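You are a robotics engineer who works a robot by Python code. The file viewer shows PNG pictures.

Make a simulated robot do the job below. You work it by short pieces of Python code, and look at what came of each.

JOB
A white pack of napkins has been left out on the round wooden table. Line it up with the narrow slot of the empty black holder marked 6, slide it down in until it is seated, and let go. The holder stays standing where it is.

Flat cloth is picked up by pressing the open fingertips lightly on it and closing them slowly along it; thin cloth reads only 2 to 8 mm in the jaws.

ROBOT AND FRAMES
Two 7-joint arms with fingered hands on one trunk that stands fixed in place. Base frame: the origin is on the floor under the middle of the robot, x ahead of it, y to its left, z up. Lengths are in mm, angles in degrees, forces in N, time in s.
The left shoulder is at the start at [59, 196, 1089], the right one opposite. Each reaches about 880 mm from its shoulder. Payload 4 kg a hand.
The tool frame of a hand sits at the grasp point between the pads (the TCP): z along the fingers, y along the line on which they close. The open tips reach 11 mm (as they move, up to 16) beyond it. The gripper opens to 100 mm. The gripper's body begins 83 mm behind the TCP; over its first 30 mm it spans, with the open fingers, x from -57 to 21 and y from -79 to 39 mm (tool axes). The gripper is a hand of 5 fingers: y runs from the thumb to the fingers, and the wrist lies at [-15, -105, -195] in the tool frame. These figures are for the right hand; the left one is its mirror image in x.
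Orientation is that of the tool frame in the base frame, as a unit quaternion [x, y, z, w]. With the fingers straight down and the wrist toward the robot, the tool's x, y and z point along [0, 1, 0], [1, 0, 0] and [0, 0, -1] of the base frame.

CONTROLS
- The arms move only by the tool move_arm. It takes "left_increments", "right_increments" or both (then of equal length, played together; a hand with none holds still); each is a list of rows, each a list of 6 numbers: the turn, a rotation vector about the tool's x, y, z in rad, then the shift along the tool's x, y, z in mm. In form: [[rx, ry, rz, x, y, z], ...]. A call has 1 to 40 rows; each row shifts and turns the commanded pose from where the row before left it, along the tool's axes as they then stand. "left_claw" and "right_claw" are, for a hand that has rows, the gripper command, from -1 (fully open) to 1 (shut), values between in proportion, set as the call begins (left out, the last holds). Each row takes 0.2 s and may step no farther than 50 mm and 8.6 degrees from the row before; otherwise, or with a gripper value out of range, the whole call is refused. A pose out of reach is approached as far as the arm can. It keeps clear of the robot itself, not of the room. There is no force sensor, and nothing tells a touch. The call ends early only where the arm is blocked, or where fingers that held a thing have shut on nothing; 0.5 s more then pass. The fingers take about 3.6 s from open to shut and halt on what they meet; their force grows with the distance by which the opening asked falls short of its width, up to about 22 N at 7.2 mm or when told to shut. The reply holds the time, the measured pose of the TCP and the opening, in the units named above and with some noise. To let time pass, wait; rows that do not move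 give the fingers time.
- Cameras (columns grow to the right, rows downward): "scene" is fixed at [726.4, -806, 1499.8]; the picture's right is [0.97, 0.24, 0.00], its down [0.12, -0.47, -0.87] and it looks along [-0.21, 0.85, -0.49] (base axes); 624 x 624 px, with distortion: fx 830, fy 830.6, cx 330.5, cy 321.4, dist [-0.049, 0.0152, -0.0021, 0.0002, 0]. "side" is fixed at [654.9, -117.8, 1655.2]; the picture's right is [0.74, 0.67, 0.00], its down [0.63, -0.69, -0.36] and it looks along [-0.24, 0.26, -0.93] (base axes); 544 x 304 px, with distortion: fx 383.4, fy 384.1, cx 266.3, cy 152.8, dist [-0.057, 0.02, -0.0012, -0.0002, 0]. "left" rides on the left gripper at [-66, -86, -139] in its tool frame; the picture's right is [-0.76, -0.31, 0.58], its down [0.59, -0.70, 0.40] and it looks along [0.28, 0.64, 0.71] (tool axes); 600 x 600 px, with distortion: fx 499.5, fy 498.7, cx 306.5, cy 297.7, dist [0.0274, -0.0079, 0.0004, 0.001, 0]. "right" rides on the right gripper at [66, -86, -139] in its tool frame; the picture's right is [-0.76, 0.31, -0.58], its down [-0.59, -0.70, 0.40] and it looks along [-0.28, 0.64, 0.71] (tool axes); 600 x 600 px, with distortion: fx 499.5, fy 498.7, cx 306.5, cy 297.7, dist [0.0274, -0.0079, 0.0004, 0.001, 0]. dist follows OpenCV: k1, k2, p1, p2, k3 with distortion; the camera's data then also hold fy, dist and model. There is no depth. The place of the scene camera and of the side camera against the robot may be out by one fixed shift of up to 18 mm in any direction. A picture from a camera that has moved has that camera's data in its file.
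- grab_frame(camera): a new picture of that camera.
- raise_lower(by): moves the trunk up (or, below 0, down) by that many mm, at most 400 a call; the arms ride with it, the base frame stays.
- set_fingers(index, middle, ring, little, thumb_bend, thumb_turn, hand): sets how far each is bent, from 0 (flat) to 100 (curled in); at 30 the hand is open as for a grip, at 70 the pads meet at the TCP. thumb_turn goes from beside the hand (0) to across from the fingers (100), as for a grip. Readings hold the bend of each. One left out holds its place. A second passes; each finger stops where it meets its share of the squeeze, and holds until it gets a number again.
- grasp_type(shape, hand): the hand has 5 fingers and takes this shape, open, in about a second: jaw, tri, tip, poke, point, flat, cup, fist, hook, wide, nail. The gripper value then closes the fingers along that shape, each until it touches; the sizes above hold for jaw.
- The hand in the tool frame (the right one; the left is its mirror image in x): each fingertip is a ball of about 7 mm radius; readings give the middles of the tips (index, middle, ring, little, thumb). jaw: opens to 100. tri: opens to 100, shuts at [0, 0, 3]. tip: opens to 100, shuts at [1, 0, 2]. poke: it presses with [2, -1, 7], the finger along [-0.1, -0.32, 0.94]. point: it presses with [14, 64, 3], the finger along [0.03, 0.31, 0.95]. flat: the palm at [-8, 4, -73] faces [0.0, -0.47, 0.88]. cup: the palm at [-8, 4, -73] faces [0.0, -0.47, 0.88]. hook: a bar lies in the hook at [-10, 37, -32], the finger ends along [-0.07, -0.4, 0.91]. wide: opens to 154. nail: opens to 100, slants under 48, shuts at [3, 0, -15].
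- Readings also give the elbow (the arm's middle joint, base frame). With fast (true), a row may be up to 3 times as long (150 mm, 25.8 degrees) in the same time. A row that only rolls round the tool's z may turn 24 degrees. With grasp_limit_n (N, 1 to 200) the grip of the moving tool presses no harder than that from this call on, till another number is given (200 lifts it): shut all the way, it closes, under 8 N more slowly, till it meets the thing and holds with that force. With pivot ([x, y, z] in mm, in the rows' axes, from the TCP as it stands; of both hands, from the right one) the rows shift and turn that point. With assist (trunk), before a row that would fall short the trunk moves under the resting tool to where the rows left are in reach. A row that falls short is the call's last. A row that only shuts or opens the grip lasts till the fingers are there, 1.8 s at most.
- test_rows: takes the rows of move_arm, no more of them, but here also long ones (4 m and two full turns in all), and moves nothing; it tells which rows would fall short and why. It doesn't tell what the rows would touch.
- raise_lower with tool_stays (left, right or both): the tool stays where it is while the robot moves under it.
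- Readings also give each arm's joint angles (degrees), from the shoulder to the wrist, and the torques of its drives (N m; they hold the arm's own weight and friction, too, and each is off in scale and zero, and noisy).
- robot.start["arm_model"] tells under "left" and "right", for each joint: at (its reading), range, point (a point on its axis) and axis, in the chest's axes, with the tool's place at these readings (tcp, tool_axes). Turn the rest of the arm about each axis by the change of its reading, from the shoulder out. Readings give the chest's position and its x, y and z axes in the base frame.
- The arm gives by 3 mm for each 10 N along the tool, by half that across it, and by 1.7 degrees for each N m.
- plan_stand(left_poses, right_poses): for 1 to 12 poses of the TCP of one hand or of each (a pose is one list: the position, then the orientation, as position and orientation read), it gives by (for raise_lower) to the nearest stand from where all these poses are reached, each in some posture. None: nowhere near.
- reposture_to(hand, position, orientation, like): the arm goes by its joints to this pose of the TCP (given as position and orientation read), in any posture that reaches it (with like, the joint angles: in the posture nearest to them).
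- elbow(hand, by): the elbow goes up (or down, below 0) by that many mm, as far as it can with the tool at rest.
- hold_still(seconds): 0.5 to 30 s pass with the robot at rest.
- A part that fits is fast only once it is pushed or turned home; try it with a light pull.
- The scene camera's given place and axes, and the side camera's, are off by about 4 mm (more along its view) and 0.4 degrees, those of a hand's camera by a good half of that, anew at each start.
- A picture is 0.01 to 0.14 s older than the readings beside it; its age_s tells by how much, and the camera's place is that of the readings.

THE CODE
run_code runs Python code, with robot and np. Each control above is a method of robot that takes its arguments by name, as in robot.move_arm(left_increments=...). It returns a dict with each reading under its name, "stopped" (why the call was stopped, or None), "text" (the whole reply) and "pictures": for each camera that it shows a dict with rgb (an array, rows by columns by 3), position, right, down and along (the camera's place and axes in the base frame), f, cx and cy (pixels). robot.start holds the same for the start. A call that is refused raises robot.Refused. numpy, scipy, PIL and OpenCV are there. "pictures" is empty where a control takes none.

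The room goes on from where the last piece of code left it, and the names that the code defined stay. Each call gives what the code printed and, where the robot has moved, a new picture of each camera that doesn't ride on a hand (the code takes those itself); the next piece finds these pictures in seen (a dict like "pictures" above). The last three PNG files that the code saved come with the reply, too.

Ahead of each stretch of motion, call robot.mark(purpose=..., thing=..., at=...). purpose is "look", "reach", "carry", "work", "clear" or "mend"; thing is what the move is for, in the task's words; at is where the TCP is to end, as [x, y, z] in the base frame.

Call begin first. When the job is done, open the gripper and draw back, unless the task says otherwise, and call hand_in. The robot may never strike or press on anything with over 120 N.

Request:
begin()

```text
The code runs in /workdir/runs/start0.
clock: 0.0
left_position: [494.1, 271.3, 1129.3]
left_orientation: [0.707, 0.708, -0.001, -0.001]
left_gripper_width: 100.2
left_shape: jaw
left_bend: [30.0, 30.0, 30.0, 30.0, 30.0, 98.0]
left_fingertips: [[-5.7, 55.6, 0.3], [10.6, 56.9, 3.8], [28.5, 58.7, 0.3], [43.1, 52.8, -20.7], [-0.1, -57.8, 2.9]]
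left_joint angles: [89.5, 53.5, -33.1, 113.1, 72.2, -115.2, 42.7]
left_joint torques: [14.07, 1.81, 5.09, 0.6, -0.63, 0.51, -0.15]
left_elbow: [278.8, 461.7, 1082.7]
right_position: [600.3, -119.1, 1121.1]
right_orientation: [0.708, 0.707, 0.0, 0.0]
right_gripper_width: 100.1
right_shape: jaw
right_bend: [30.0, 30.0, 30.0, 30.0, 30.0, 98.0]
right_fingertips: [[5.9, 55.3, 0.0], [-10.9, 57.1, 4.8], [-28.4, 56.3, 0.3], [-42.6, 53.0, -20.7], [0.2, -57.8, 2.4]]
right_joint angles: [114.3, 36.3, -74.7, 93.9, -106.0, 93.9, -125.2]
right_joint torques: [18.91, 0.87, 4.81, -1.48, -0.52, -0.58, 0.0]
right_elbow: [339.3, -375.3, 1180.1]
trunk travel left (down, up): [-289.0, 458.0]
chest position: [39.0, 1.1, 1090.6]
chest axes: [[0.9913, 0.0, -0.1314], [0.0, 1.0, -0.0001], [0.1314, 0.0001, 0.9913]]
at 0 s; pictures: scene, side
```

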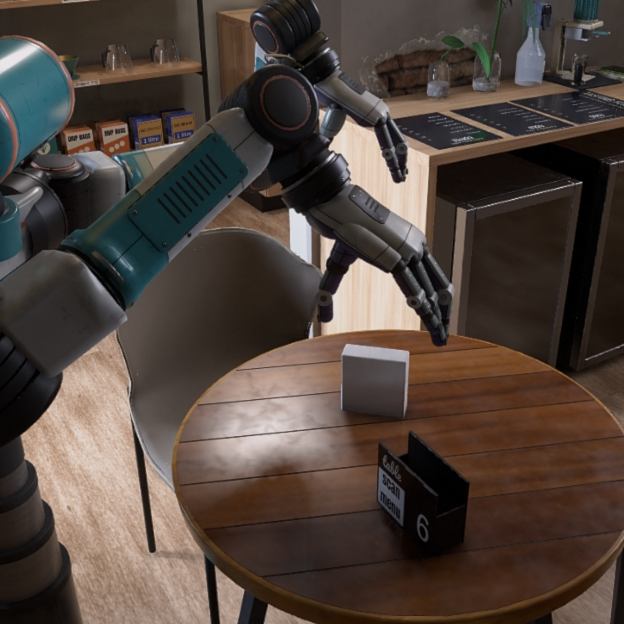

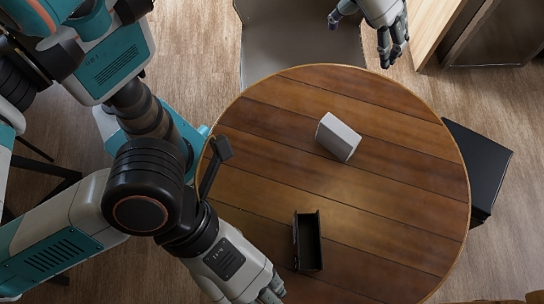

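```python
from PIL import Image
import cv2
print(robot.start.keys())
P=robot.start['pictures']
for k,v in P.items():
    print(k,{a:b for a,b in v.items() if a!='rgb'})
def save(p,name,box=None,s=1):
    im=Image.fromarray(np.asarray(p['rgb']).astype(np.uint8))
    if box: im=im.crop(box)
    im=im.resize((im.width*s,im.height*s),Image.BICUBIC)
    im.save(name)
save(P['scene'],'a.png',(320,325,500,575),5)
save(P['side'],'b.png',(270,95,390,285),6)
r=robot.grab_frame(camera='right')
print(r.keys())
print(robot.start['arm_model'])
```

```text
dict_keys(['stopped', 'text', 'clock', 'left_position', 'left_orientation', 'left_gripper_width', 'left_shape', 'left_bend', 'left_fingertips', 'left_joint angles', 'left_joint torques', 'left_elbow', 'right_position', 'right_orientation', 'right_gripper_width', 'right_shape', 'right_bend', 'right_fingertips', 'right_joint angles', 'right_joint torques', 'right_elbow', 'trunk travel left (down, up)', 'chest position', 'chest axes', 'pictures', 'arm_model'])
scene {'position': array([ 726.4, -806. , 1499.8]), 'right': array([0.9715, 0.237 , 0.    ]), 'down': array([ 0.115 , -0.4713, -0.8744]), 'along': array([-0.2073,  0.8495, -0.4852]), 'f': 830.0, 'cx': 330.5, 'cy': 321.4, 'fy': 830.6, 'dist': array([-0.049 ,  0.0152, -0.0021,  0.0002,  0.    ]), 'model': 'radial', 'age_s': 0.035}
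right {'position': array([ 514.9,  -52.5, 1261.9]), 'right': array([ 0.3078, -0.757 ,  0.5764]), 'down': array([-0.7037, -0.5889, -0.3976]), 'along': array([ 0.6404, -0.2832, -0.7139]), 'f': 499.5, 'cx': 306.5, 'cy': 297.7, 'fy': 498.7, 'dist': array([ 0.0274, -0.0079,  0.0004,  0.001 ,  0.    ]), 'model': 'radial', 'age_s': 0.043}
left {'position': array([ 406.9,  205.6, 1267.6]), 'right': array([-0.3081, -0.7578, -0.5751]), 'down': array([-0.7033,  0.5886, -0.3987]), 'along': array([ 0.6406,  0.2817, -0.7144]), 'f': 499.5, 'cx': 306.5, 'cy': 297.7, 'fy': 498.7, 'dist': array([ 0.0274, -0.0079,  0.0004,  0.001 ,  0.    ]), 'model': 'radial', 'age_s': 0.041}
side {'position': array([ 654.9, -117.8, 1655.2]), 'right': array([0.7409, 0.6716, 0.    ]), 'down': array([ 0.6277, -0.6924, -0.3557]), 'along': array([-0.2389,  0.2636, -0.9346]), 'f': 383.4, 'cx': 266.3, 'cy': 152.8, 'fy': 384.1, 'dist': array([-0.057 ,  0.02  , -0.0012, -0.0002,  0.    ]), 'model': 'radial', 'age_s': 0.02}
dict_keys(['stopped', 'text', 'taken', 'pictures'])
{'left': {'at': [89.52, 53.47, -33.07, 113.08, 72.23, -115.17, 42.71], 'range': [[-66.0, 170.0], [-23.0, 147.0], [-147.0, 147.0], [2.0, 144.0], [-164.0, 164.0], [-115.0, 115.0], [-172.0, 172.0]], 'point': [[19.5, 125.2, 0.3], [19.5, 196.1, 0.3], [80.7, 278.9, -0.2], [237.3, 462.0, 24.1], [277.1, 418.4, 111.9], [315.0, 286.2, 277.7], [353.6, 286.2, 238.5]], 'axis': [[0.0, -1.0, -0.0001], [0.0078, -0.0001, 1.0], [-0.5952, -0.8036, 0.0046], [0.6691, -0.4988, -0.5509], [-0.176, 0.6139, -0.7695], [-0.4834, -0.7349, -0.4757], [-0.7012, -0.0001, 0.7129]], 'slides': [False, False, False, False, False, False, False], 'tcp': [444.8, 271.2, 98.2], 'tool_axes': [[-0.0002, 1.0, 0.0], [0.9914, 0.0003, 0.131], [0.131, 0.0, -0.9914]]}, 'right': {'at': [114.3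, 36.34, -74.72, 93.86, -105.97, 93.95, -125.18], 'range': [[-66.0, 170.0], [-23.0, 147.0], [-147.0, 147.0], [2.0, 144.0], [-164.0, 164.0], [-115.0, 115.0], [-172.0, 172.0]], 'point': [[19.5, -125.3, 0.2], [19.5, -196.2, 0.2], [95.0, -257.3, 34.4], [283.9, -376.0, 128.6], [343.7, -309.7, 185.5], [421.7, -134.1, 282.9], [460.3, -134.1, 243.7]], 'axis': [[0.0, -1.0, -0.0001], [0.412, 0.0001, -0.9112], [0.734, -0.5925, 0.3318], [-0.5396, -0.2123, 0.8147], [0.3619, 0.8152, 0.4521], [-0.5824, 0.5764, -0.5732], [0.7013, -0.0004, -0.7129]], 'slides': [False, False, False, False, False, False, False], 'tcp': [551.5, -119.2, 103.4], 'tool_axes': [[0.0006, 1.0, 0.0], [0.9914, -0.0006, 0.131], [0.131, -0.0001, -0.9914]]}}
at 0 s; pictures: a.png, b.png
```

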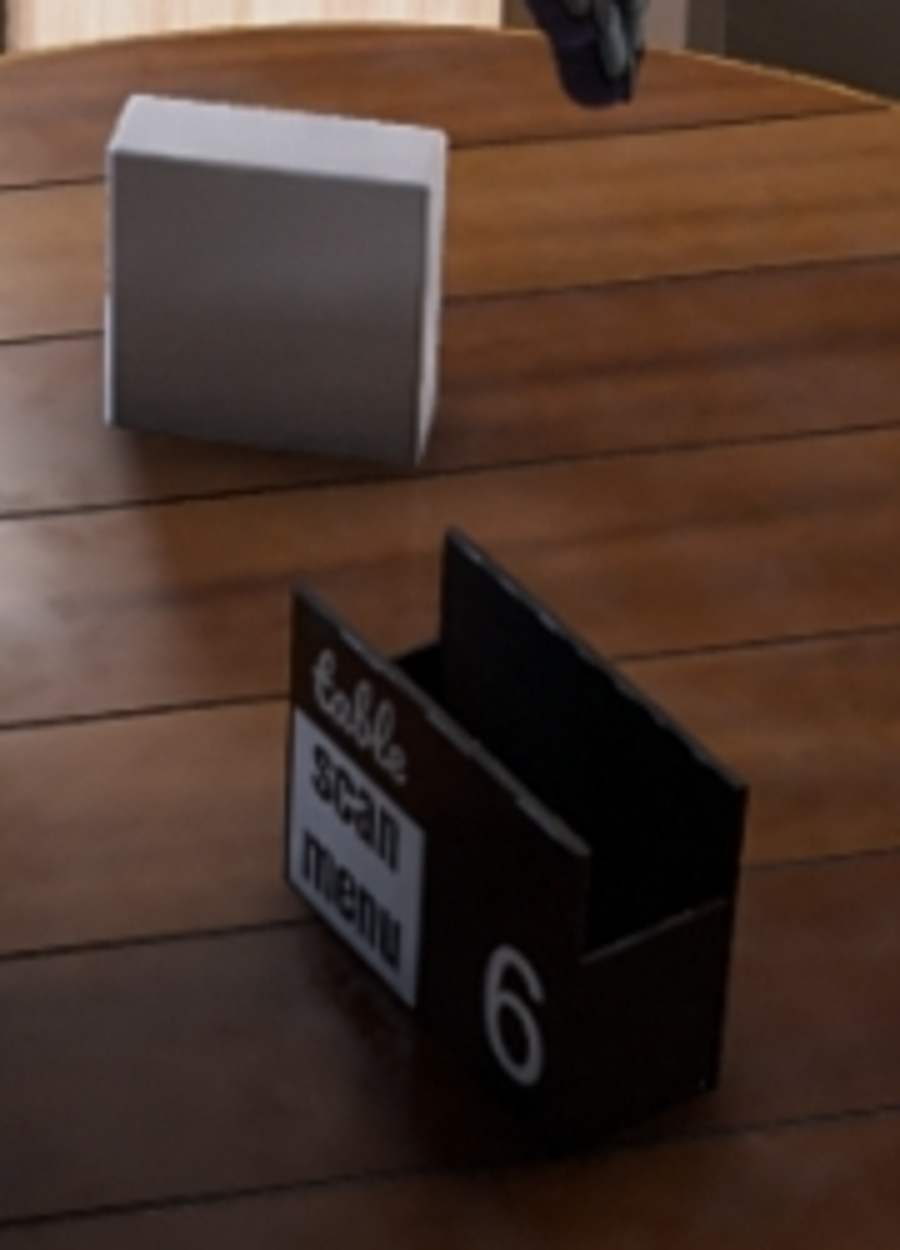

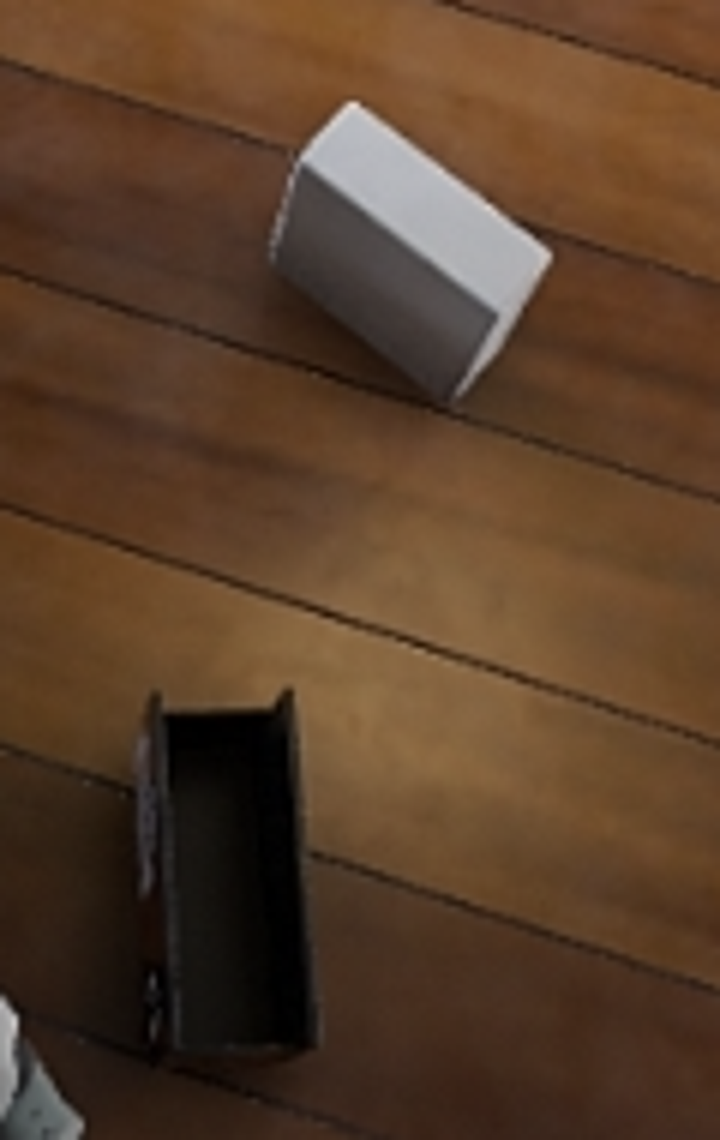

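```python
save(P['right'],'a.png',None,2)
save(P['left'],'b.png',None,2)
```

```text
at 0 s; pictures: a.png, b.png
```

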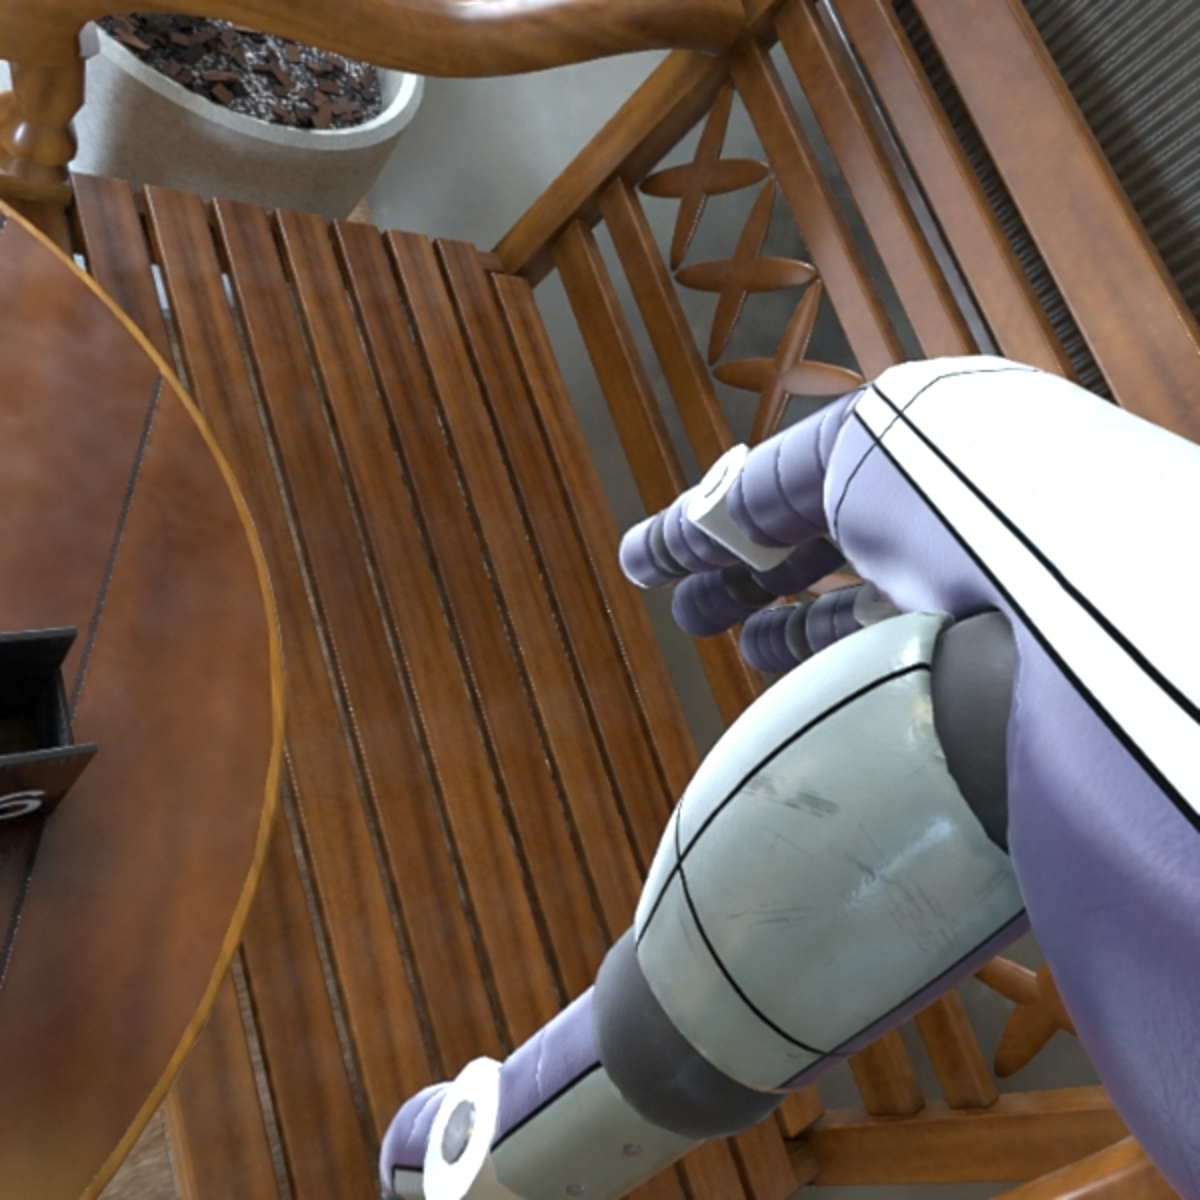

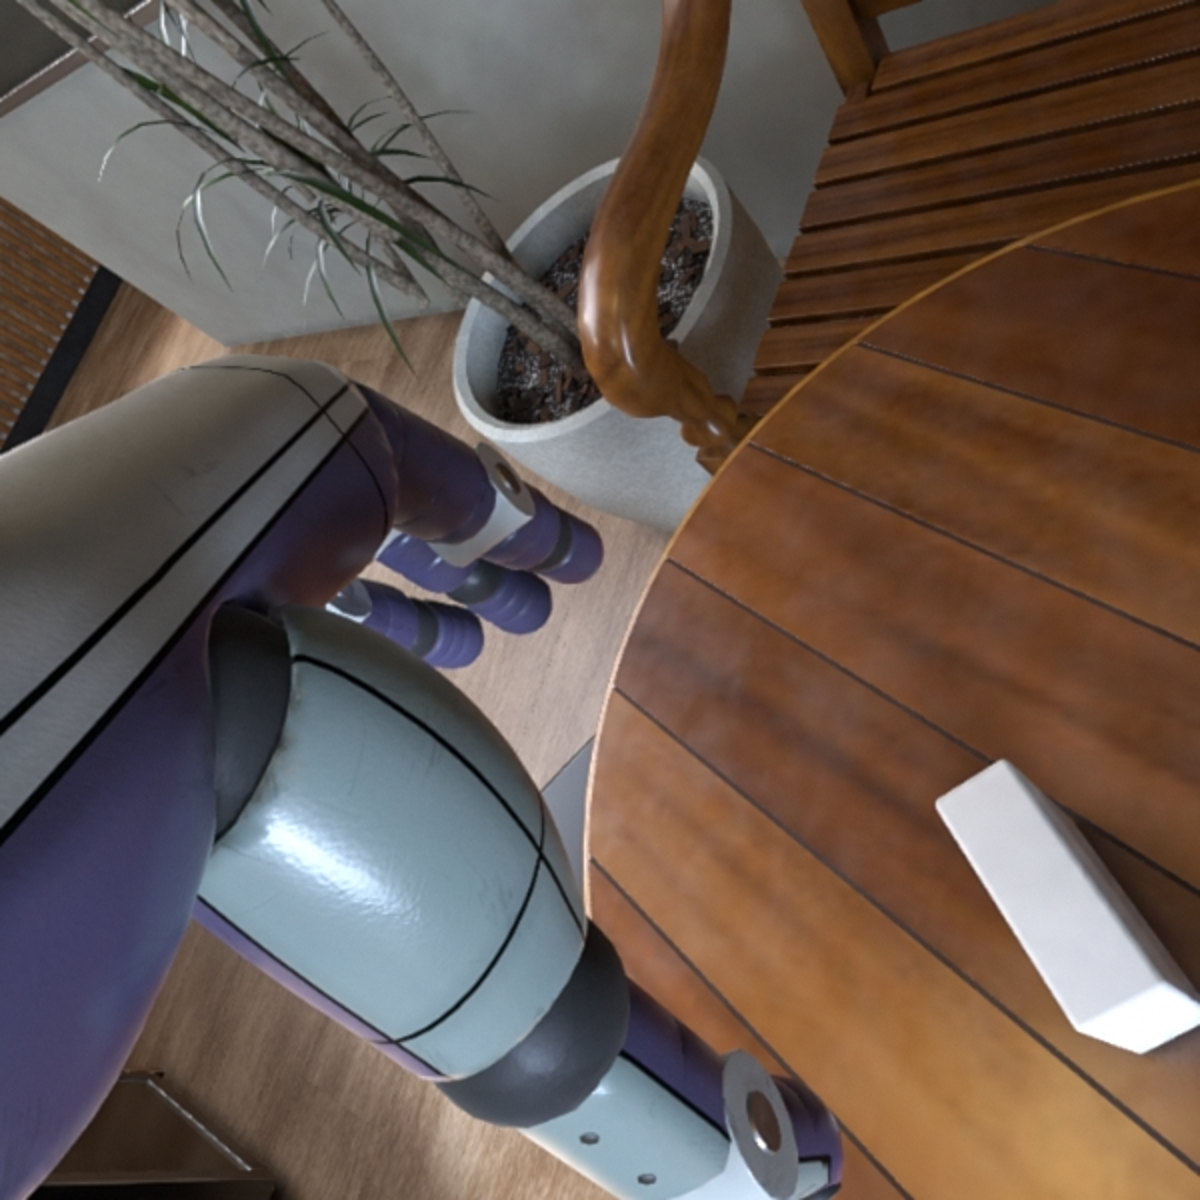

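```python
from scipy.spatial.transform import Rotation as Rot
from scipy.optimize import least_squares
np.set_printoptions(precision=2,suppress=True)
def Km(p): return np.array([[p['f'],0,p['cx']],[0,p.get('fy',p['f']),p['cy']],[0,0,1.]])
def Rc(p):
    M=np.array([p['right'],p['down'],p['along']],float)
    u,s,vt=np.linalg.svd(M); return u@vt
def ray(p,uv):
    n=cv2.undistortPoints(np.array([[uv]],float),Km(p),np.array(p['dist'],float))[0,0]
    d=Rc(p).T@np.array([n[0],n[1],1]); return np.array(p['position'],float),d/np.linalg.norm(d)
def proj(p,X):
    X=np.atleast_2d(np.array(X,float)); C=(X-np.array(p['position']))@Rc(p).T
    return cv2.projectPoints(C,np.zeros(3),np.zeros(3),Km(p),np.array(p['dist'],float))[0][:,0]
def tri(obs):
    A=np.zeros((3,3));b=np.zeros(3);rs=[]
    for p,uv in obs:
        o,d=ray(p,uv);M=np.eye(3)-np.outer(d,d);A+=M;b+=M@o;rs.append((o,M))
    X=np.linalg.solve(A,b)
    return X,[round(float(np.linalg.norm(M@(X-o))),1) for o,M in rs]
def onz(p,uv,z):
    o,d=ray(p,uv);return o+d*(z-o[2])/d[2]
def cp(box,s): return lambda u,v:(box[0]+(u+0.5)/s-0.5,box[1]+(v+0.5)/s-0.5)
sc=cp((320,325),5); sd=cp((270,95),6); lf=cp((0,0),2)
S,D,L,Rr=P['scene'],P['side'],P['left'],P['right']
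pack={'FL':(sc(112,152),sd(301,160),lf(1163,982)),'FR':(sc(430,186),sd(499,316),lf(1003,760)),'BR':(sc(446,131),sd(552,256),lf(937,803)),'BL':(sc(132,96),sd(352,101),lf(1078,1030)),
'bFL':(sc(108,425),sd(272,260),None),'bFR':(sc(418,465),sd(450,402),None)}
for k,(a,b,c) in pack.items():
    print(k,tri([(S,a),(D,b)]), tri([(S,a),(D,b),(L,c)]) if c else '')
hold={'L_far':(sc(299,587),sd(156,692),None),'R_far':(sc(451,528),sd(290,689),None),'L_near':(sc(586,852),sd(168,1060),lf(96,746)),'R_near':(sc(746,790),sd(316,1046),lf(76,630))}
for k,(a,b,c) in hold.items():
    print(k,tri([(S,a),(D,b)]), tri([(S,a),(D,b),(Rr,c)]) if c else '')
save(L,'a.png',(450,360,600,540),6)
def saveg(p,name,box,s,g=0.5):
    a=(255*(np.asarray(p['rgb'])/255.)**g).astype(np.uint8)
    save({'rgb':a},name,box,s)
saveg(D,'b.png',(280,200,335,280),14)
saveg(S,'c.png',(365,420,480,565),8)
```

```text
FL (array([485.43, 257.  , 836.07]), [0.2, 0.2]) (array([485.35, 246.03, 844.03]), [2.6, 7.1, 7.9])
FR (array([584.16, 255.8 , 839.01]), [0.1, 0.1]) (array([583.1 , 246.81, 844.7 ]), [2.1, 6.1, 7.1])
BR (array([583.92, 289.72, 838.47]), [0.4, 0.4]) (array([582.83, 280.36, 843.91]), [1.9, 6.4, 7.4])
BL (array([484.17, 290.47, 836.65]), [0.2, 0.2]) (array([484.  , 280.41, 843.34]), [2.2, 6.5, 7.4])
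bFL (array([484.87, 258.43, 732.9 ]), [0.6, 0.6]) 
bFR (array([584.14, 258.53, 734.1 ]), [0.4, 0.4]) 
L_far (array([581.37,  58.34, 833.9 ]), [0.2, 0.2]) 
R_far (array([616.59,  91.36, 835.38]), [0.0, 0.0]) 
L_near (array([668.54, -36.96, 841.28]), [0.5, 0.5]) (array([666.75, -40.63, 842.53]), [2.9, 3.7, 6.0])
R_near (array([703.38,   1.16, 835.93]), [0.4, 0.4]) (array([702.17,  -4.82, 839.53]), [2.0, 5.4, 6.6])
at 0 s; pictures: a.png, b.png, c.png
```

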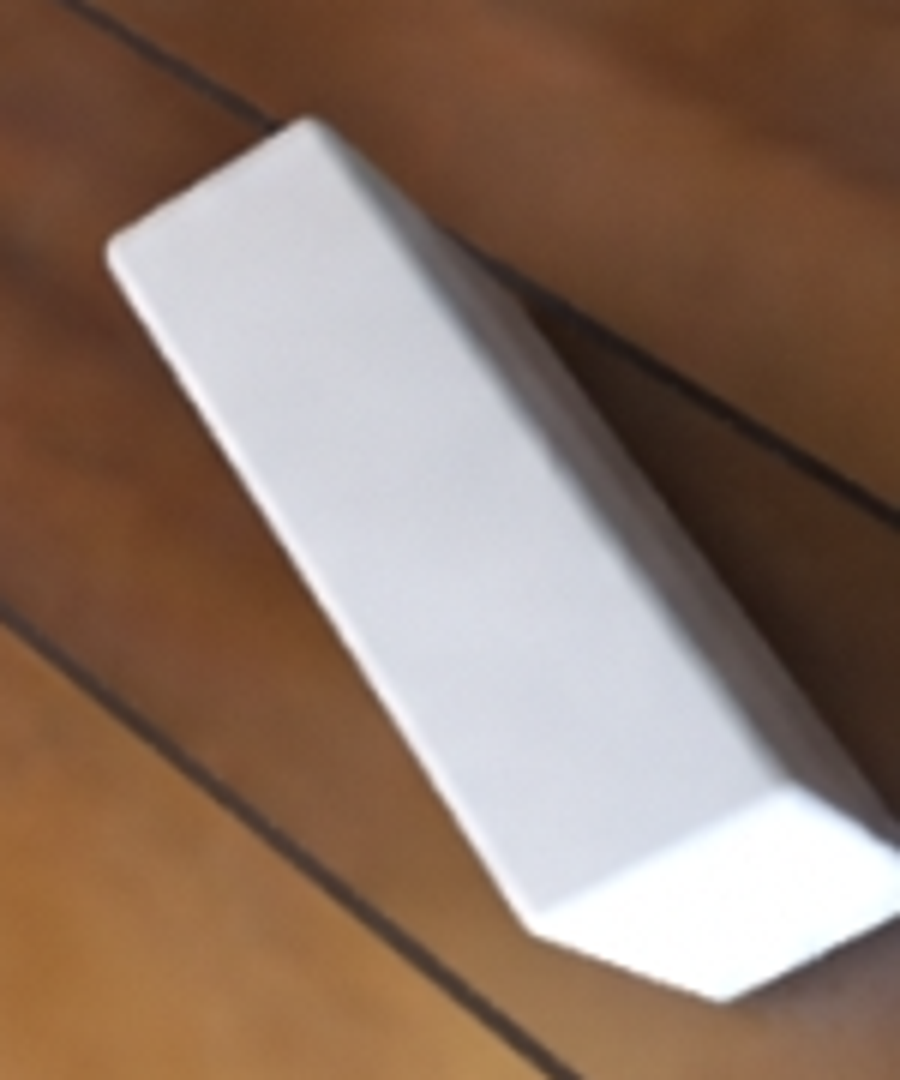

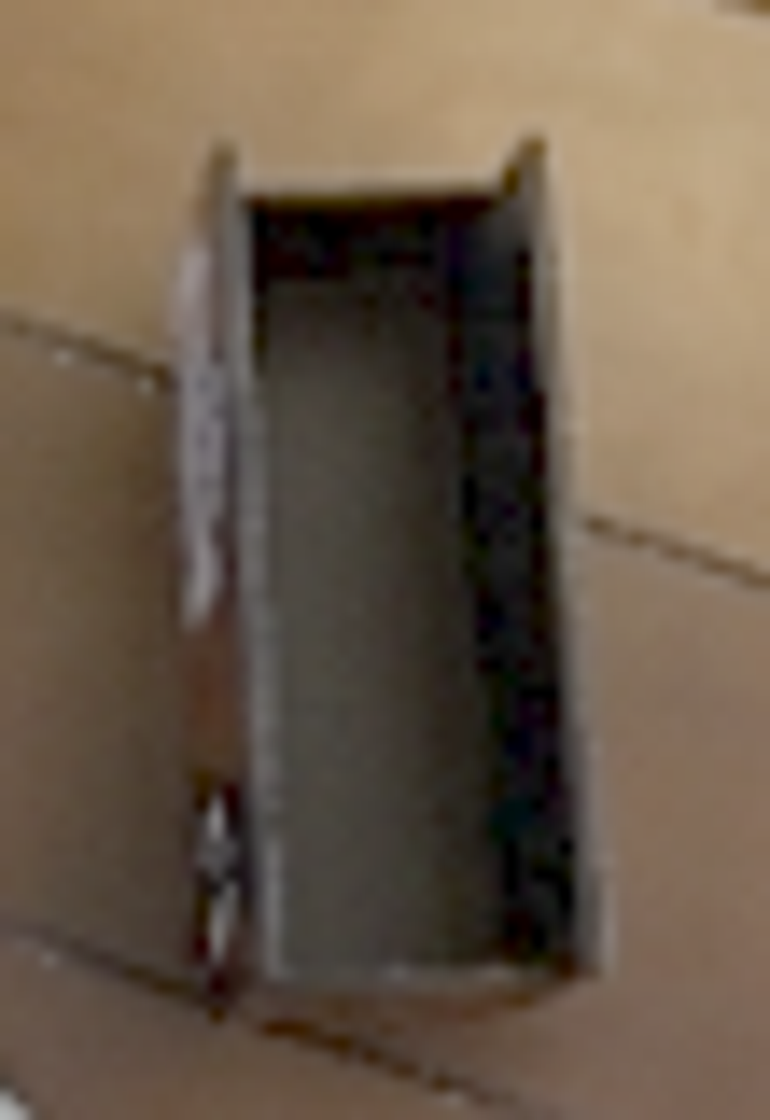

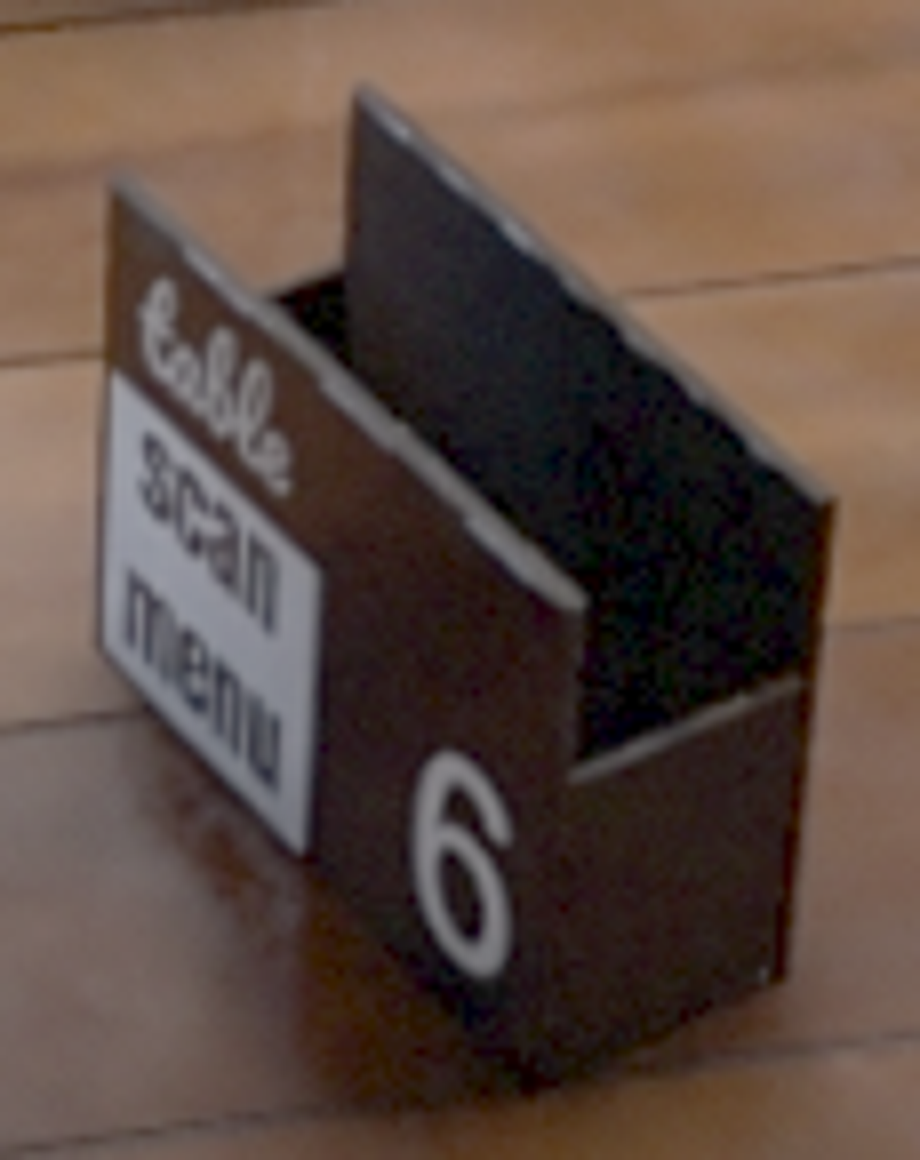

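```python
saveg(S,'a.png',(295,170,475,360),6,0.6)
saveg(D,'b.png',(315,0,425,80),9,0.6)
saveg(Rr,'c.png',(0,295,80,425),9,0.5)
```

```text
at 0 s; pictures: a.png, b.png, c.png
```

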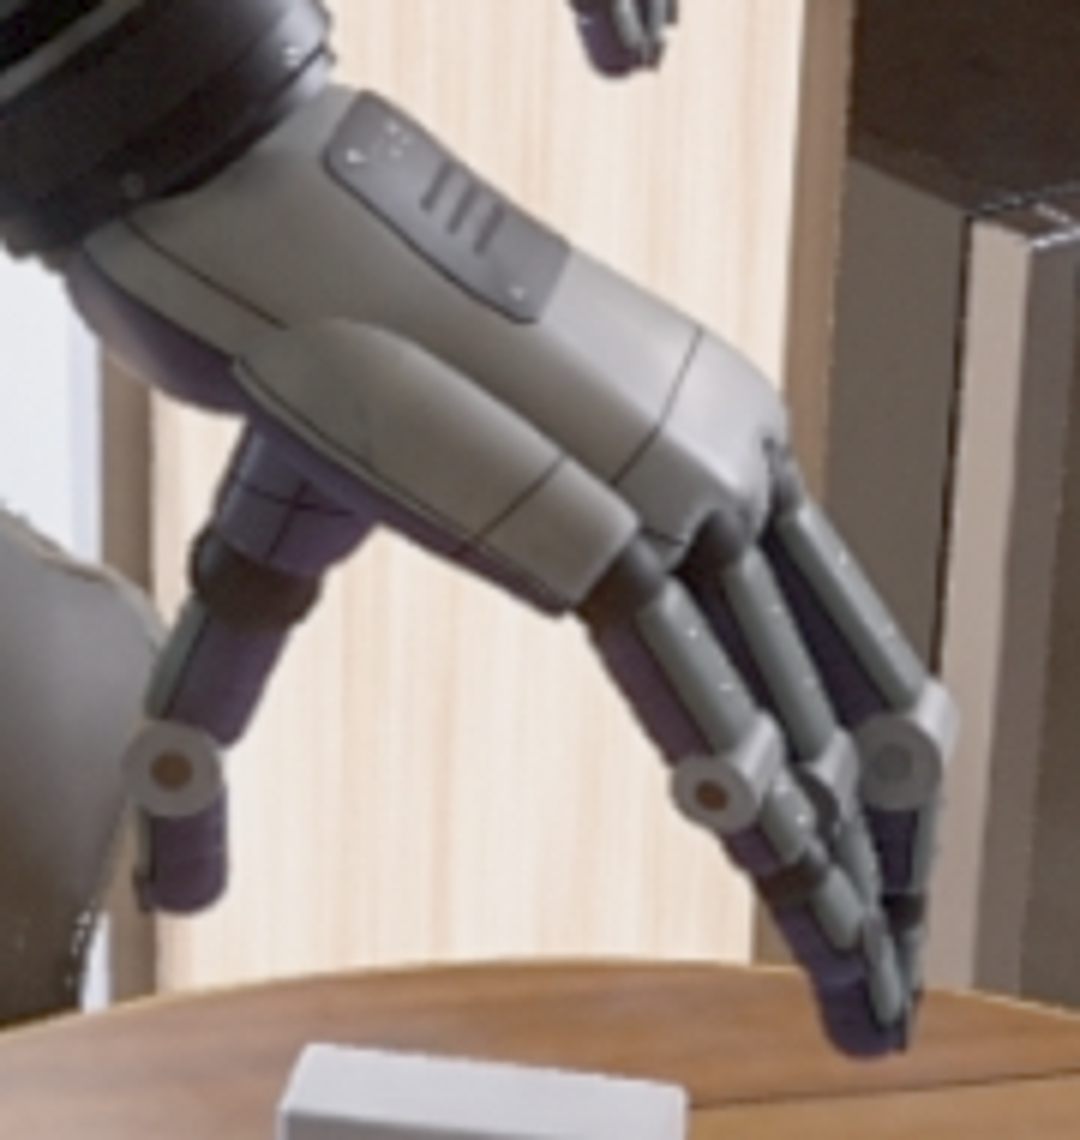

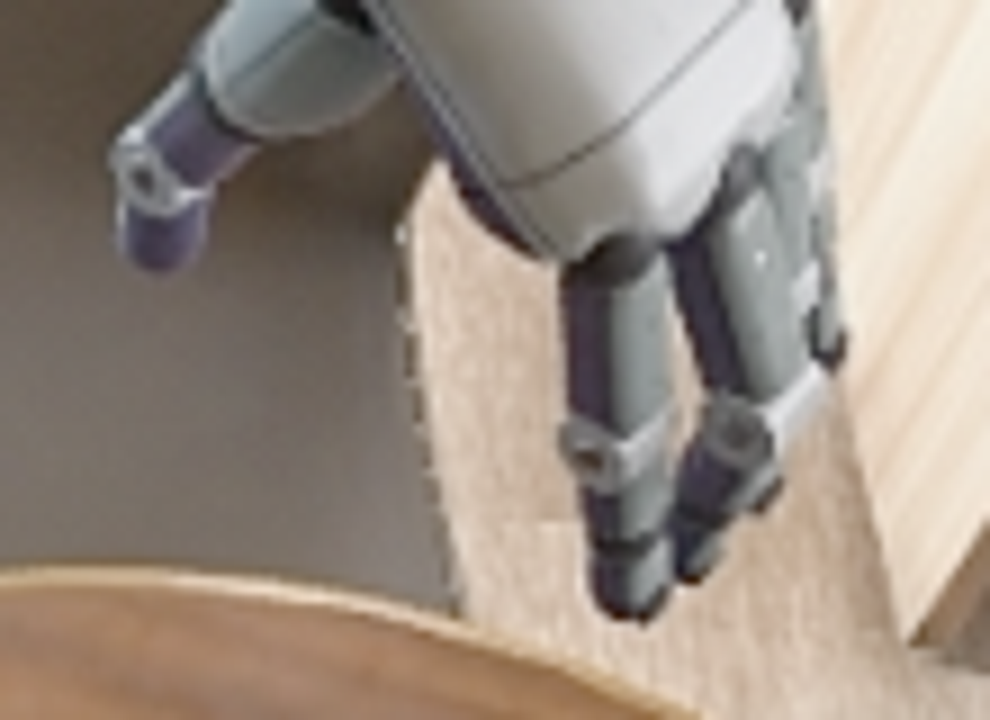

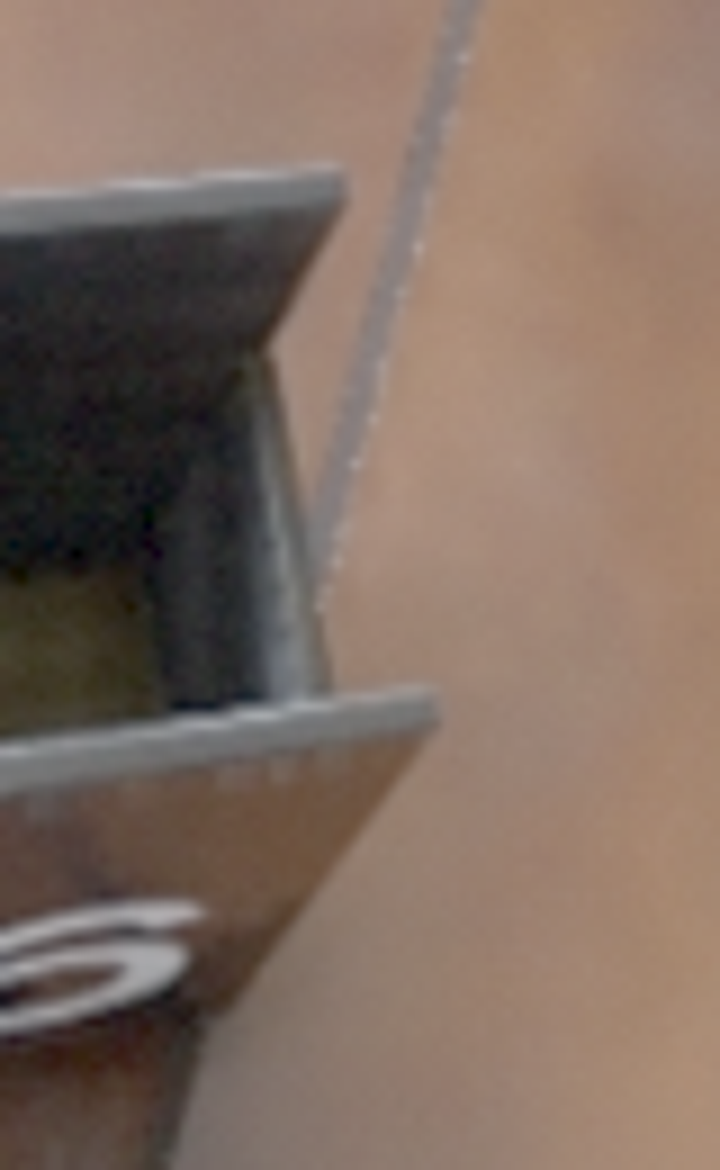

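```python
def Tpose(r,h='left'): return np.array(r[h+'_position'],float),Rot.from_quat(r[h+'_orientation']).as_matrix()
def tipw(r,h,i):
    p,R=Tpose(r,h); return p+R@np.array(r[h+'_fingertips'][i])
s8=cp((365,420),8); r9=cp((0,295),9); d14=cp((280,200),14); l6=cp((450,360),6)
names=['tz','px','py','pa','pL','pW','pH','hx','hy','ha','hL','hW','ht','hH','hE','hF']
x0=dict(tz=745,px=533,py=258,pa=0,pL=100,pW=34,pH=104,hx=641,hy=15,ha=-47,hL=128,hW=50,ht=3,hH=102,hE=66,hF=3)
def Rz(a): a=np.radians(a); return np.array([[np.cos(a),-np.sin(a),0],[np.sin(a),np.cos(a),0],[0,0,1]])
def pk(su,sv,top): return lambda m:np.array([m['px'],m['py'],m['tz']])+Rz(m['pa'])@[su*m['pL']/2,sv*m['pW']/2,top*m['pH']]
def hd(su,sv,inn,z,uin=0): return lambda m:np.array([m['hx'],m['hy'],m['tz']])+Rz(m['ha'])@[su*(m['hL']/2-uin*m['ht']),sv*(m['hW']/2-inn*m['ht']),m[z] if z else 0]
fx=lambda X:(lambda m:X)
st=robot.start
# obs: (cam key, picture, point fn, uv, sigma)
OBS=[('S',S,pk(-1,-1,1),sc(109,152),.6),('S',S,pk(1,-1,1),sc(430,186),.6),('S',S,pk(1,1,1),sc(447,130),.6),('S',S,pk(-1,1,1),sc(131,95),.6),('S',S,pk(-1,-1,0),sc(105,426),.6),('S',S,pk(1,-1,0),sc(419,466),.6),
('D',D,pk(-1,-1,1),sd(300,160),.5),('D',D,pk(1,-1,1),sd(499,316),.5),('D',D,pk(1,1,1),sd(554,256),.5),('D',D,pk(-1,1,1),sd(352,99),.5),('D',D,pk(-1,-1,0),sd(270,260),.6),('D',D,pk(1,-1,0),sd(450,404),.6),
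('L',L,pk(-1,-1,1),l6(788,783),.8),('L',L,pk(1,-1,1),l6(313,113),.8),('L',L,pk(1,1,1),l6(101,248),.8),('L',L,pk(-1,1,1),l6(528,928),.8),('L',L,pk(-1,1,0),l6(722,1005),.8),('L',L,pk(1,-1,0),l6(520,300),2),
('S',S,hd(-1,-1,0,'hH'),s8(108,181),.6),('S',S,hd(-1,-1,1,'hH'),s8(126,172),.6),('S',S,hd(1,-1,0,'hH'),s8(570,612),.6),('S',S,hd(1,-1,1,'hH'),s8(587,601),.6),
('S',S,hd(-1,1,1,'hH'),s8(353,90),.6),('S',S,hd(-1,1,0,'hH'),s8(368,82),.6),('S',S,hd(1,1,1,'hH'),s8(820,505),.6),('S',S,hd(1,1,0,'hH'),s8(836,497),.6),
('S',S,hd(-1,-1,0,None),s8(98,662),.8),('S',S,hd(1,-1,0,None),s8(535,1098),.8),('S',S,hd(1,1,0,None),s8(787,980),.8),
('S',S,hd(1,-1,1,'hE'),s8(576,785),.7),('S',S,hd(1,1,1,'hE'),s8(805,686),.7),
('R',Rr,hd(1,1,0,'hH'),r9(343,166),.6),('R',Rr,hd(1,1,1,'hH'),r9(347,203),.6),('R',Rr,hd(1,-1,1,'hH'),r9(432,685),.6),('R',Rr,hd(1,-1,0,'hH'),r9(440,727),.6),('R',Rr,hd(1,1,1,'hE'),r9(272,347),.7),('R',Rr,hd(1,1,1,'hF',1),r9(143,565),1),
('D',D,hd(-1,-1,.5,'hH'),d14(228,142),.5),('D',D,hd(-1,1,.5,'hH'),d14(540,133),.5),('D',D,hd(1,-1,.5,'hH'),d14(272,985),.6),('D',D,hd(1,1,.5,'hH'),d14(597,975),.5),('D',D,hd(-1,1,1,'hF',1),d14(450,280),.8),
('S',S,fx(tipw(st,'right',4)),cp((295,170),6)(187,875),1.2),('D',D,fx(tipw(st,'left',4)),cp((315,0),9)(160,235),1),('D',D,fx(tipw(st,'left',0)),cp((315,0),9)(627,585),1)]
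def corr(p,c,shift=None):
    q=dict(p);R=Rc(p)
    q['position']=np.array(p['position'])+R.T@c[:3]+(shift if shift is not None else 0)
    R2=Rot.from_rotvec(np.radians(c[3:6])).as_matrix()@R
    q['right'],q['down'],q['along']=R2
    return q
cams=['S','D','L','R']
def unpack(x):
    m=dict(zip(names,x));n=len(names)
    sh=x[n:n+3];C={k:x[n+3+6*i:n+9+6*i] for i,k in enumerate(cams)}
    return m,sh,C
def cc(k,p,x):
    m,sh,C=unpack(x);return corr(p,C[k],sh if k in 'SD' else None)
def res(x):
    m,sh,C=unpack(x);r=[]
    for k,p,f,uv,s in OBS:
        r+=list((proj(cc(k,p,x),f(m))[0]-uv)/s)
    r+=list(sh/9)
    for k in cams:
        s=1 if k in 'SD' else .6
        r+=list(C[k]/(s*np.array([2.5,2.5,4,.25,.25,.25])))
    return np.array(r)
xx=np.r_[[x0[n] for n in names],np.zeros(27)]
sol=least_squares(res,xx,loss='soft_l1');X=sol.x
cov=np.linalg.inv(sol.jac.T@sol.jac)
m,sh,C=unpack(X)
for i,n in enumerate(names):print(n,round(m[n],1),'+-',round(cov[i,i]**.5,1))
print(sh,C);print(res(X)[:2*len(OBS)].reshape(-1,2).T)
```

```text
tz 750.8 +- 3.1
px 527.1 +- 1.2
py 257.1 +- 1.7
pa 0.5 +- 0.4
pL 98.1 +- 0.8
pW 34.1 +- 0.7
pH 102.4 +- 1.2
hx 633.6 +- 1.3
hy 16.0 +- 1.5
ha -46.0 +- 0.3
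hL 123.8 +- 0.9
hW 51.1 +- 0.6
ht 3.4 +- 0.4
hH 99.2 +- 1.2
hE 63.3 +- 1.3
hF 1.1 +- 3.6
[-9.24 -8.91  7.47] {'S': array([-0.54, -0.78,  0.23, -0.11, -0.08, -0.28]), 'D': array([-0.45,  0.71, -0.21,  0.15,  0.1 ,  0.  ]), 'L': array([-0.25,  0.19, -1.58, -0.05,  0.14,  0.01]), 'R': array([-0.27,  0.15,  0.17,  0.  ,  0.06, -0.01])}
[[ 0.19 -0.27 -0.44  0.66  1.2  -1.09 -0.24  0.42 -0.05  0.57 -0.31 -0.21
   1.15 -0.67 -0.14  1.01 -1.65 -1.44  0.54  0.4  -0.19  0.07 -0.36 -0.02
   0.37  0.68 -0.34 -0.67  0.32 -0.58 -0.28 -0.19  0.24  0.26  0.01  0.13
  -2.19 -0.43 -0.73  0.11  0.23  0.44 -0.58  0.01  0.22]
 [-0.55  0.47  0.08 -0.04  0.47  0.35 -0.31 -0.2  -0.86  0.41  0.48  0.26
   1.82  0.01 -0.55  0.37 -1.36 -0.49 -0.61 -0.08  0.1   0.77 -0.44 -0.07
  -0.06  0.06 -2.47  0.35  0.03  0.27 -0.21  0.56  0.27  0.14 -0.63 -0.12
  -0.46  0.8   0.59 -0.28 -0.63  0.06 -0.13 -0.14  0.12]]
at 0 s; pictures: none, as the robot has not moved
```

```python
R0=np.array([[0,1,0],[1,0,0],[0,0,-1.]])
def Ry(a): return Rz(a)@R0
def rows_from(p,R,poses):
    rows=[]
    for q,Q in poses:
        rows.append([float(v) for v in np.r_[Rot.from_matrix(R.T@Q).as_rotvec(),R.T@(np.array(q)-p)]]);p,R=np.array(q,float),Q
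    return rows
def ease(t): return t*t*(3-2*t)
def line(p,R,q,Q,n):
    w=Rot.from_matrix(R.T@Q).as_rotvec();q=np.array(q,float)
    return [(p+(q-p)*ease(i/n),R@Rot.from_rotvec(w*ease(i/n)).as_matrix()) for i in range(1,n+1)]
p,R=Tpose(st)
way=[([527,255,900],Ry(.5)),([527,255,839],Ry(.5)),([527,255,965],Ry(.5)),([632,15,965],Ry(-46)),([632,15,840],Ry(-46)),([632,15,960],Ry(-46))]
print(robot.test_rows(left_increments=rows_from(p,R,way))['text'])
Dc=cc('D',D,X);Lc=cc('L',L,X);d9=cp((315,0),9)
for n,a,b in [('idx PIP disc',d9(590,455),lf(505,480)),('idx tip',d9(627,585),lf(573,550)),('thumb disc',d9(145,180),lf(764,1120))]:
    w,e=tri([(Dc,a),(Lc,b)]);print(n,R.T@(w-p),e)
```

```text
every row is in reach
left fingertips at the last pose, as now bent (base frame): [[665.0, -29.0, 962.0], [679.0, -19.0, 958.0], [692.0, -8.0, 962.0], [699.0, 7.0, 983.0], [591.0, 57.0, 958.0]]
idx PIP disc [-15.11  41.42 -36.01] [0.1, 0.1]
idx tip [-5.95 55.17  0.33] [0.2, 0.2]
thumb disc [ -7.21 -60.09 -16.5 ] [0.4, 0.4]
at 0 s; pictures: scene, side
```

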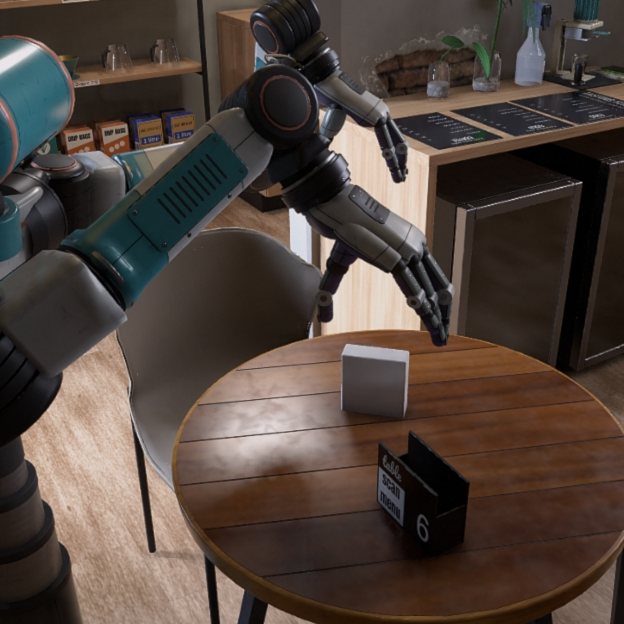

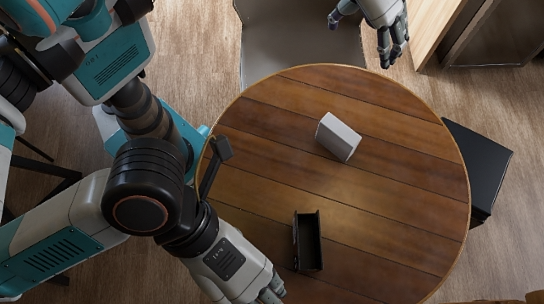

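```python
robot.mark(purpose='reach',thing='white pack of napkins',at=[527,255,840])
r=robot.set_fingers(index=18,middle=18,ring=5,little=5,thumb_bend=18,hand='left')
def show(r):
    print(r['stopped'],r['clock'])
    p,R=Tpose(r);print('p',p,'rot',np.degrees(Rot.from_matrix(R@R0.T).as_rotvec()))
    for k in ['left_gripper_width','left_bend','left_fingertips','left_joint angles','left_joint torques','right_position','chest position']:print(k,r[k])
show(r)
cur=[np.array([494.1,271.3,1129.3]),Tpose(r)[1]]
def go(poses,**k):
    r=robot.move_arm(left_increments=rows_from(cur[0],cur[1],poses),**k)
    cur[0],cur[1]=np.array(poses[-1][0],float),poses[-1][1]
    show(r);return r
r=go(line(cur[0],cur[1],[527,255,895],Ry(.5),10))
L1=robot.grab_frame(camera='left')['pictures']['left'];r1=r
save(L1,'a.png',None,2)
```

```text
None 1.3
p [ 494.1  271.3 1129.3] rot [0.   0.   0.08]
left_gripper_width 119.8
left_bend [18.0, 18.0, 11.0, 9.0, 6.0, 100.0]
left_fingertips [[-7.4, 72.3, -7.4], [10.8, 77.3, -2.0], [31.1, 81.0, -13.0], [51.1, 67.3, -31.3], [-0.2, -61.8, 0.9]]
left_joint angles [89.5, 53.5, -33.1, 113.1, 72.2, -115.2, 42.7]
left_joint torques [14.04, 1.62, 4.69, 0.97, -0.67, 0.53, -0.08]
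right_position [600.3, -119.1, 1121.1]
chest position [39.0, 1.1, 1090.6]
None 4.5
p [526.6 256.  896.7] rot [0.   0.16 0.4 ]
left_gripper_width 126.6
left_bend [18.0, 18.0, 5.0, 4.0, 18.0, 100.0]
left_fingertips [[-7.4, 72.3, -7.4], [10.8, 77.3, -2.0], [30.9, 87.3, -21.6], [52.5, 69.9, -35.0], [1.2, -69.9, 0.1]]
left_joint angles [66.6, 65.2, -53.1, 122.8, 54.7, -80.9, 52.1]
left_joint torques [12.23, 4.45, 6.68, 1.35, -0.89, 0.54, -0.09]
right_position [600.4, -119.3, 1121.1]
chest position [39.1, -0.2, 1092.0]
at 5 s; pictures: scene, side, a.png
```

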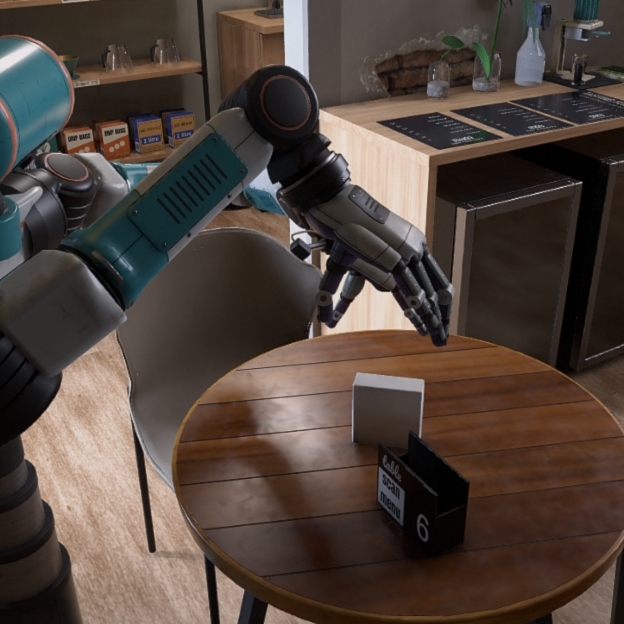

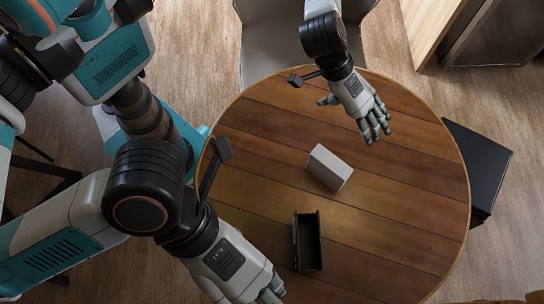

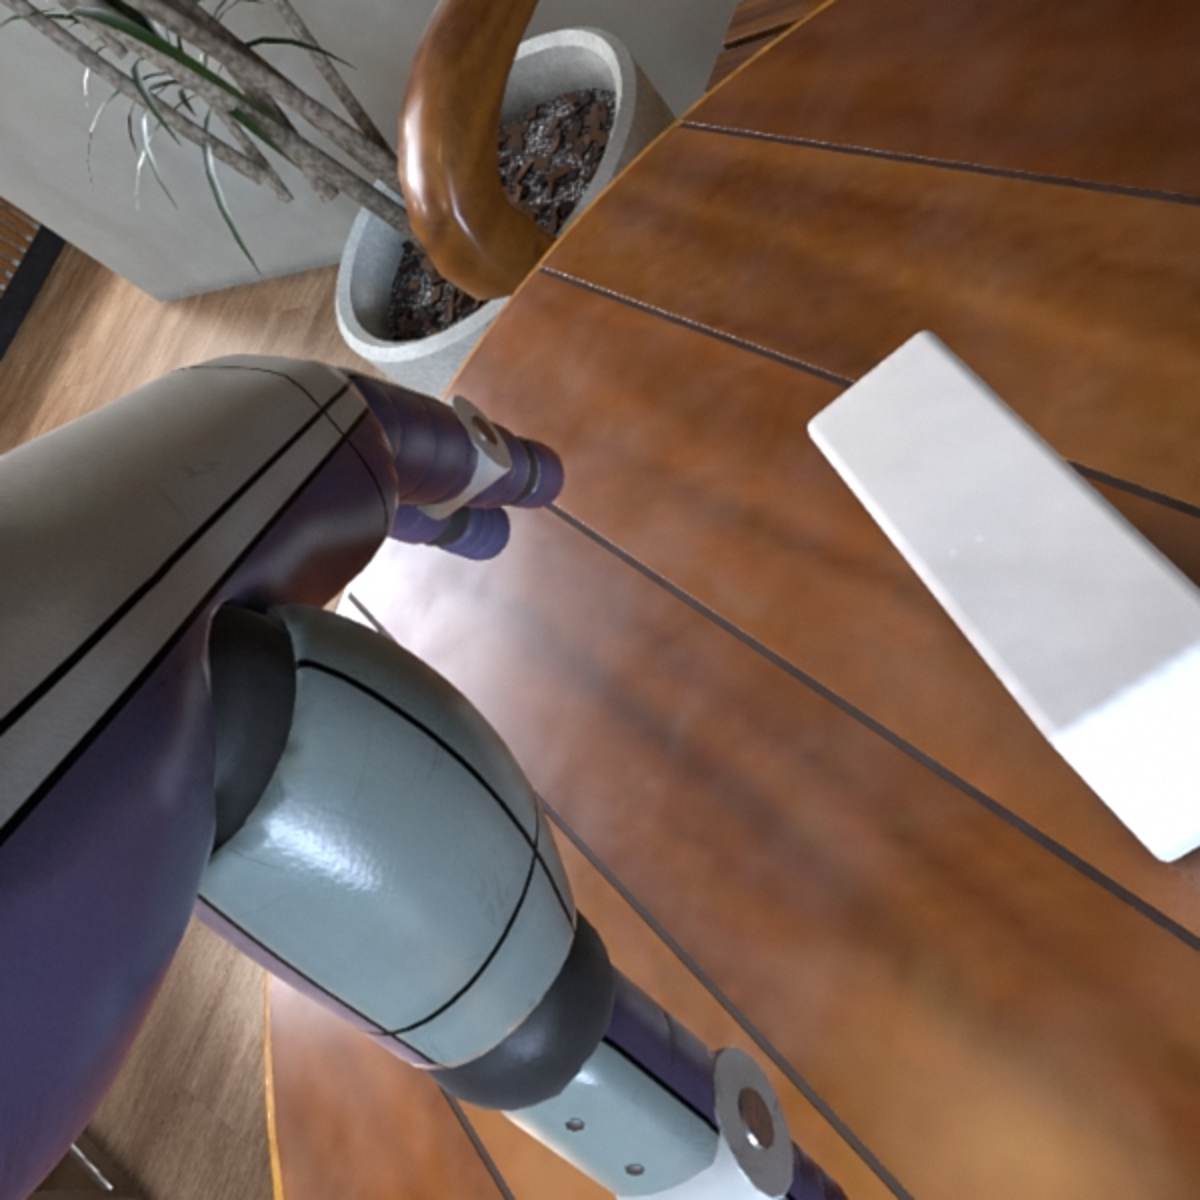

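```python
def grab(c): return robot.grab_frame(camera=c)['pictures'][c]
S1,D1,R1=grab('scene'),grab('side'),grab('right');L1=grab('left')
print(np.abs(S1['rgb'].astype(float)-seen['scene']['rgb'])[360:560,340:480].mean())
save(S1,'a.png',(335,360,485,565),6)
save(D1,'b.png',(280,135,370,285),8)
save(L1,'c.png',(390,150,600,445),4)
```

```text
0.7946309523809524
at 5 s; pictures: a.png, b.png, c.png
```

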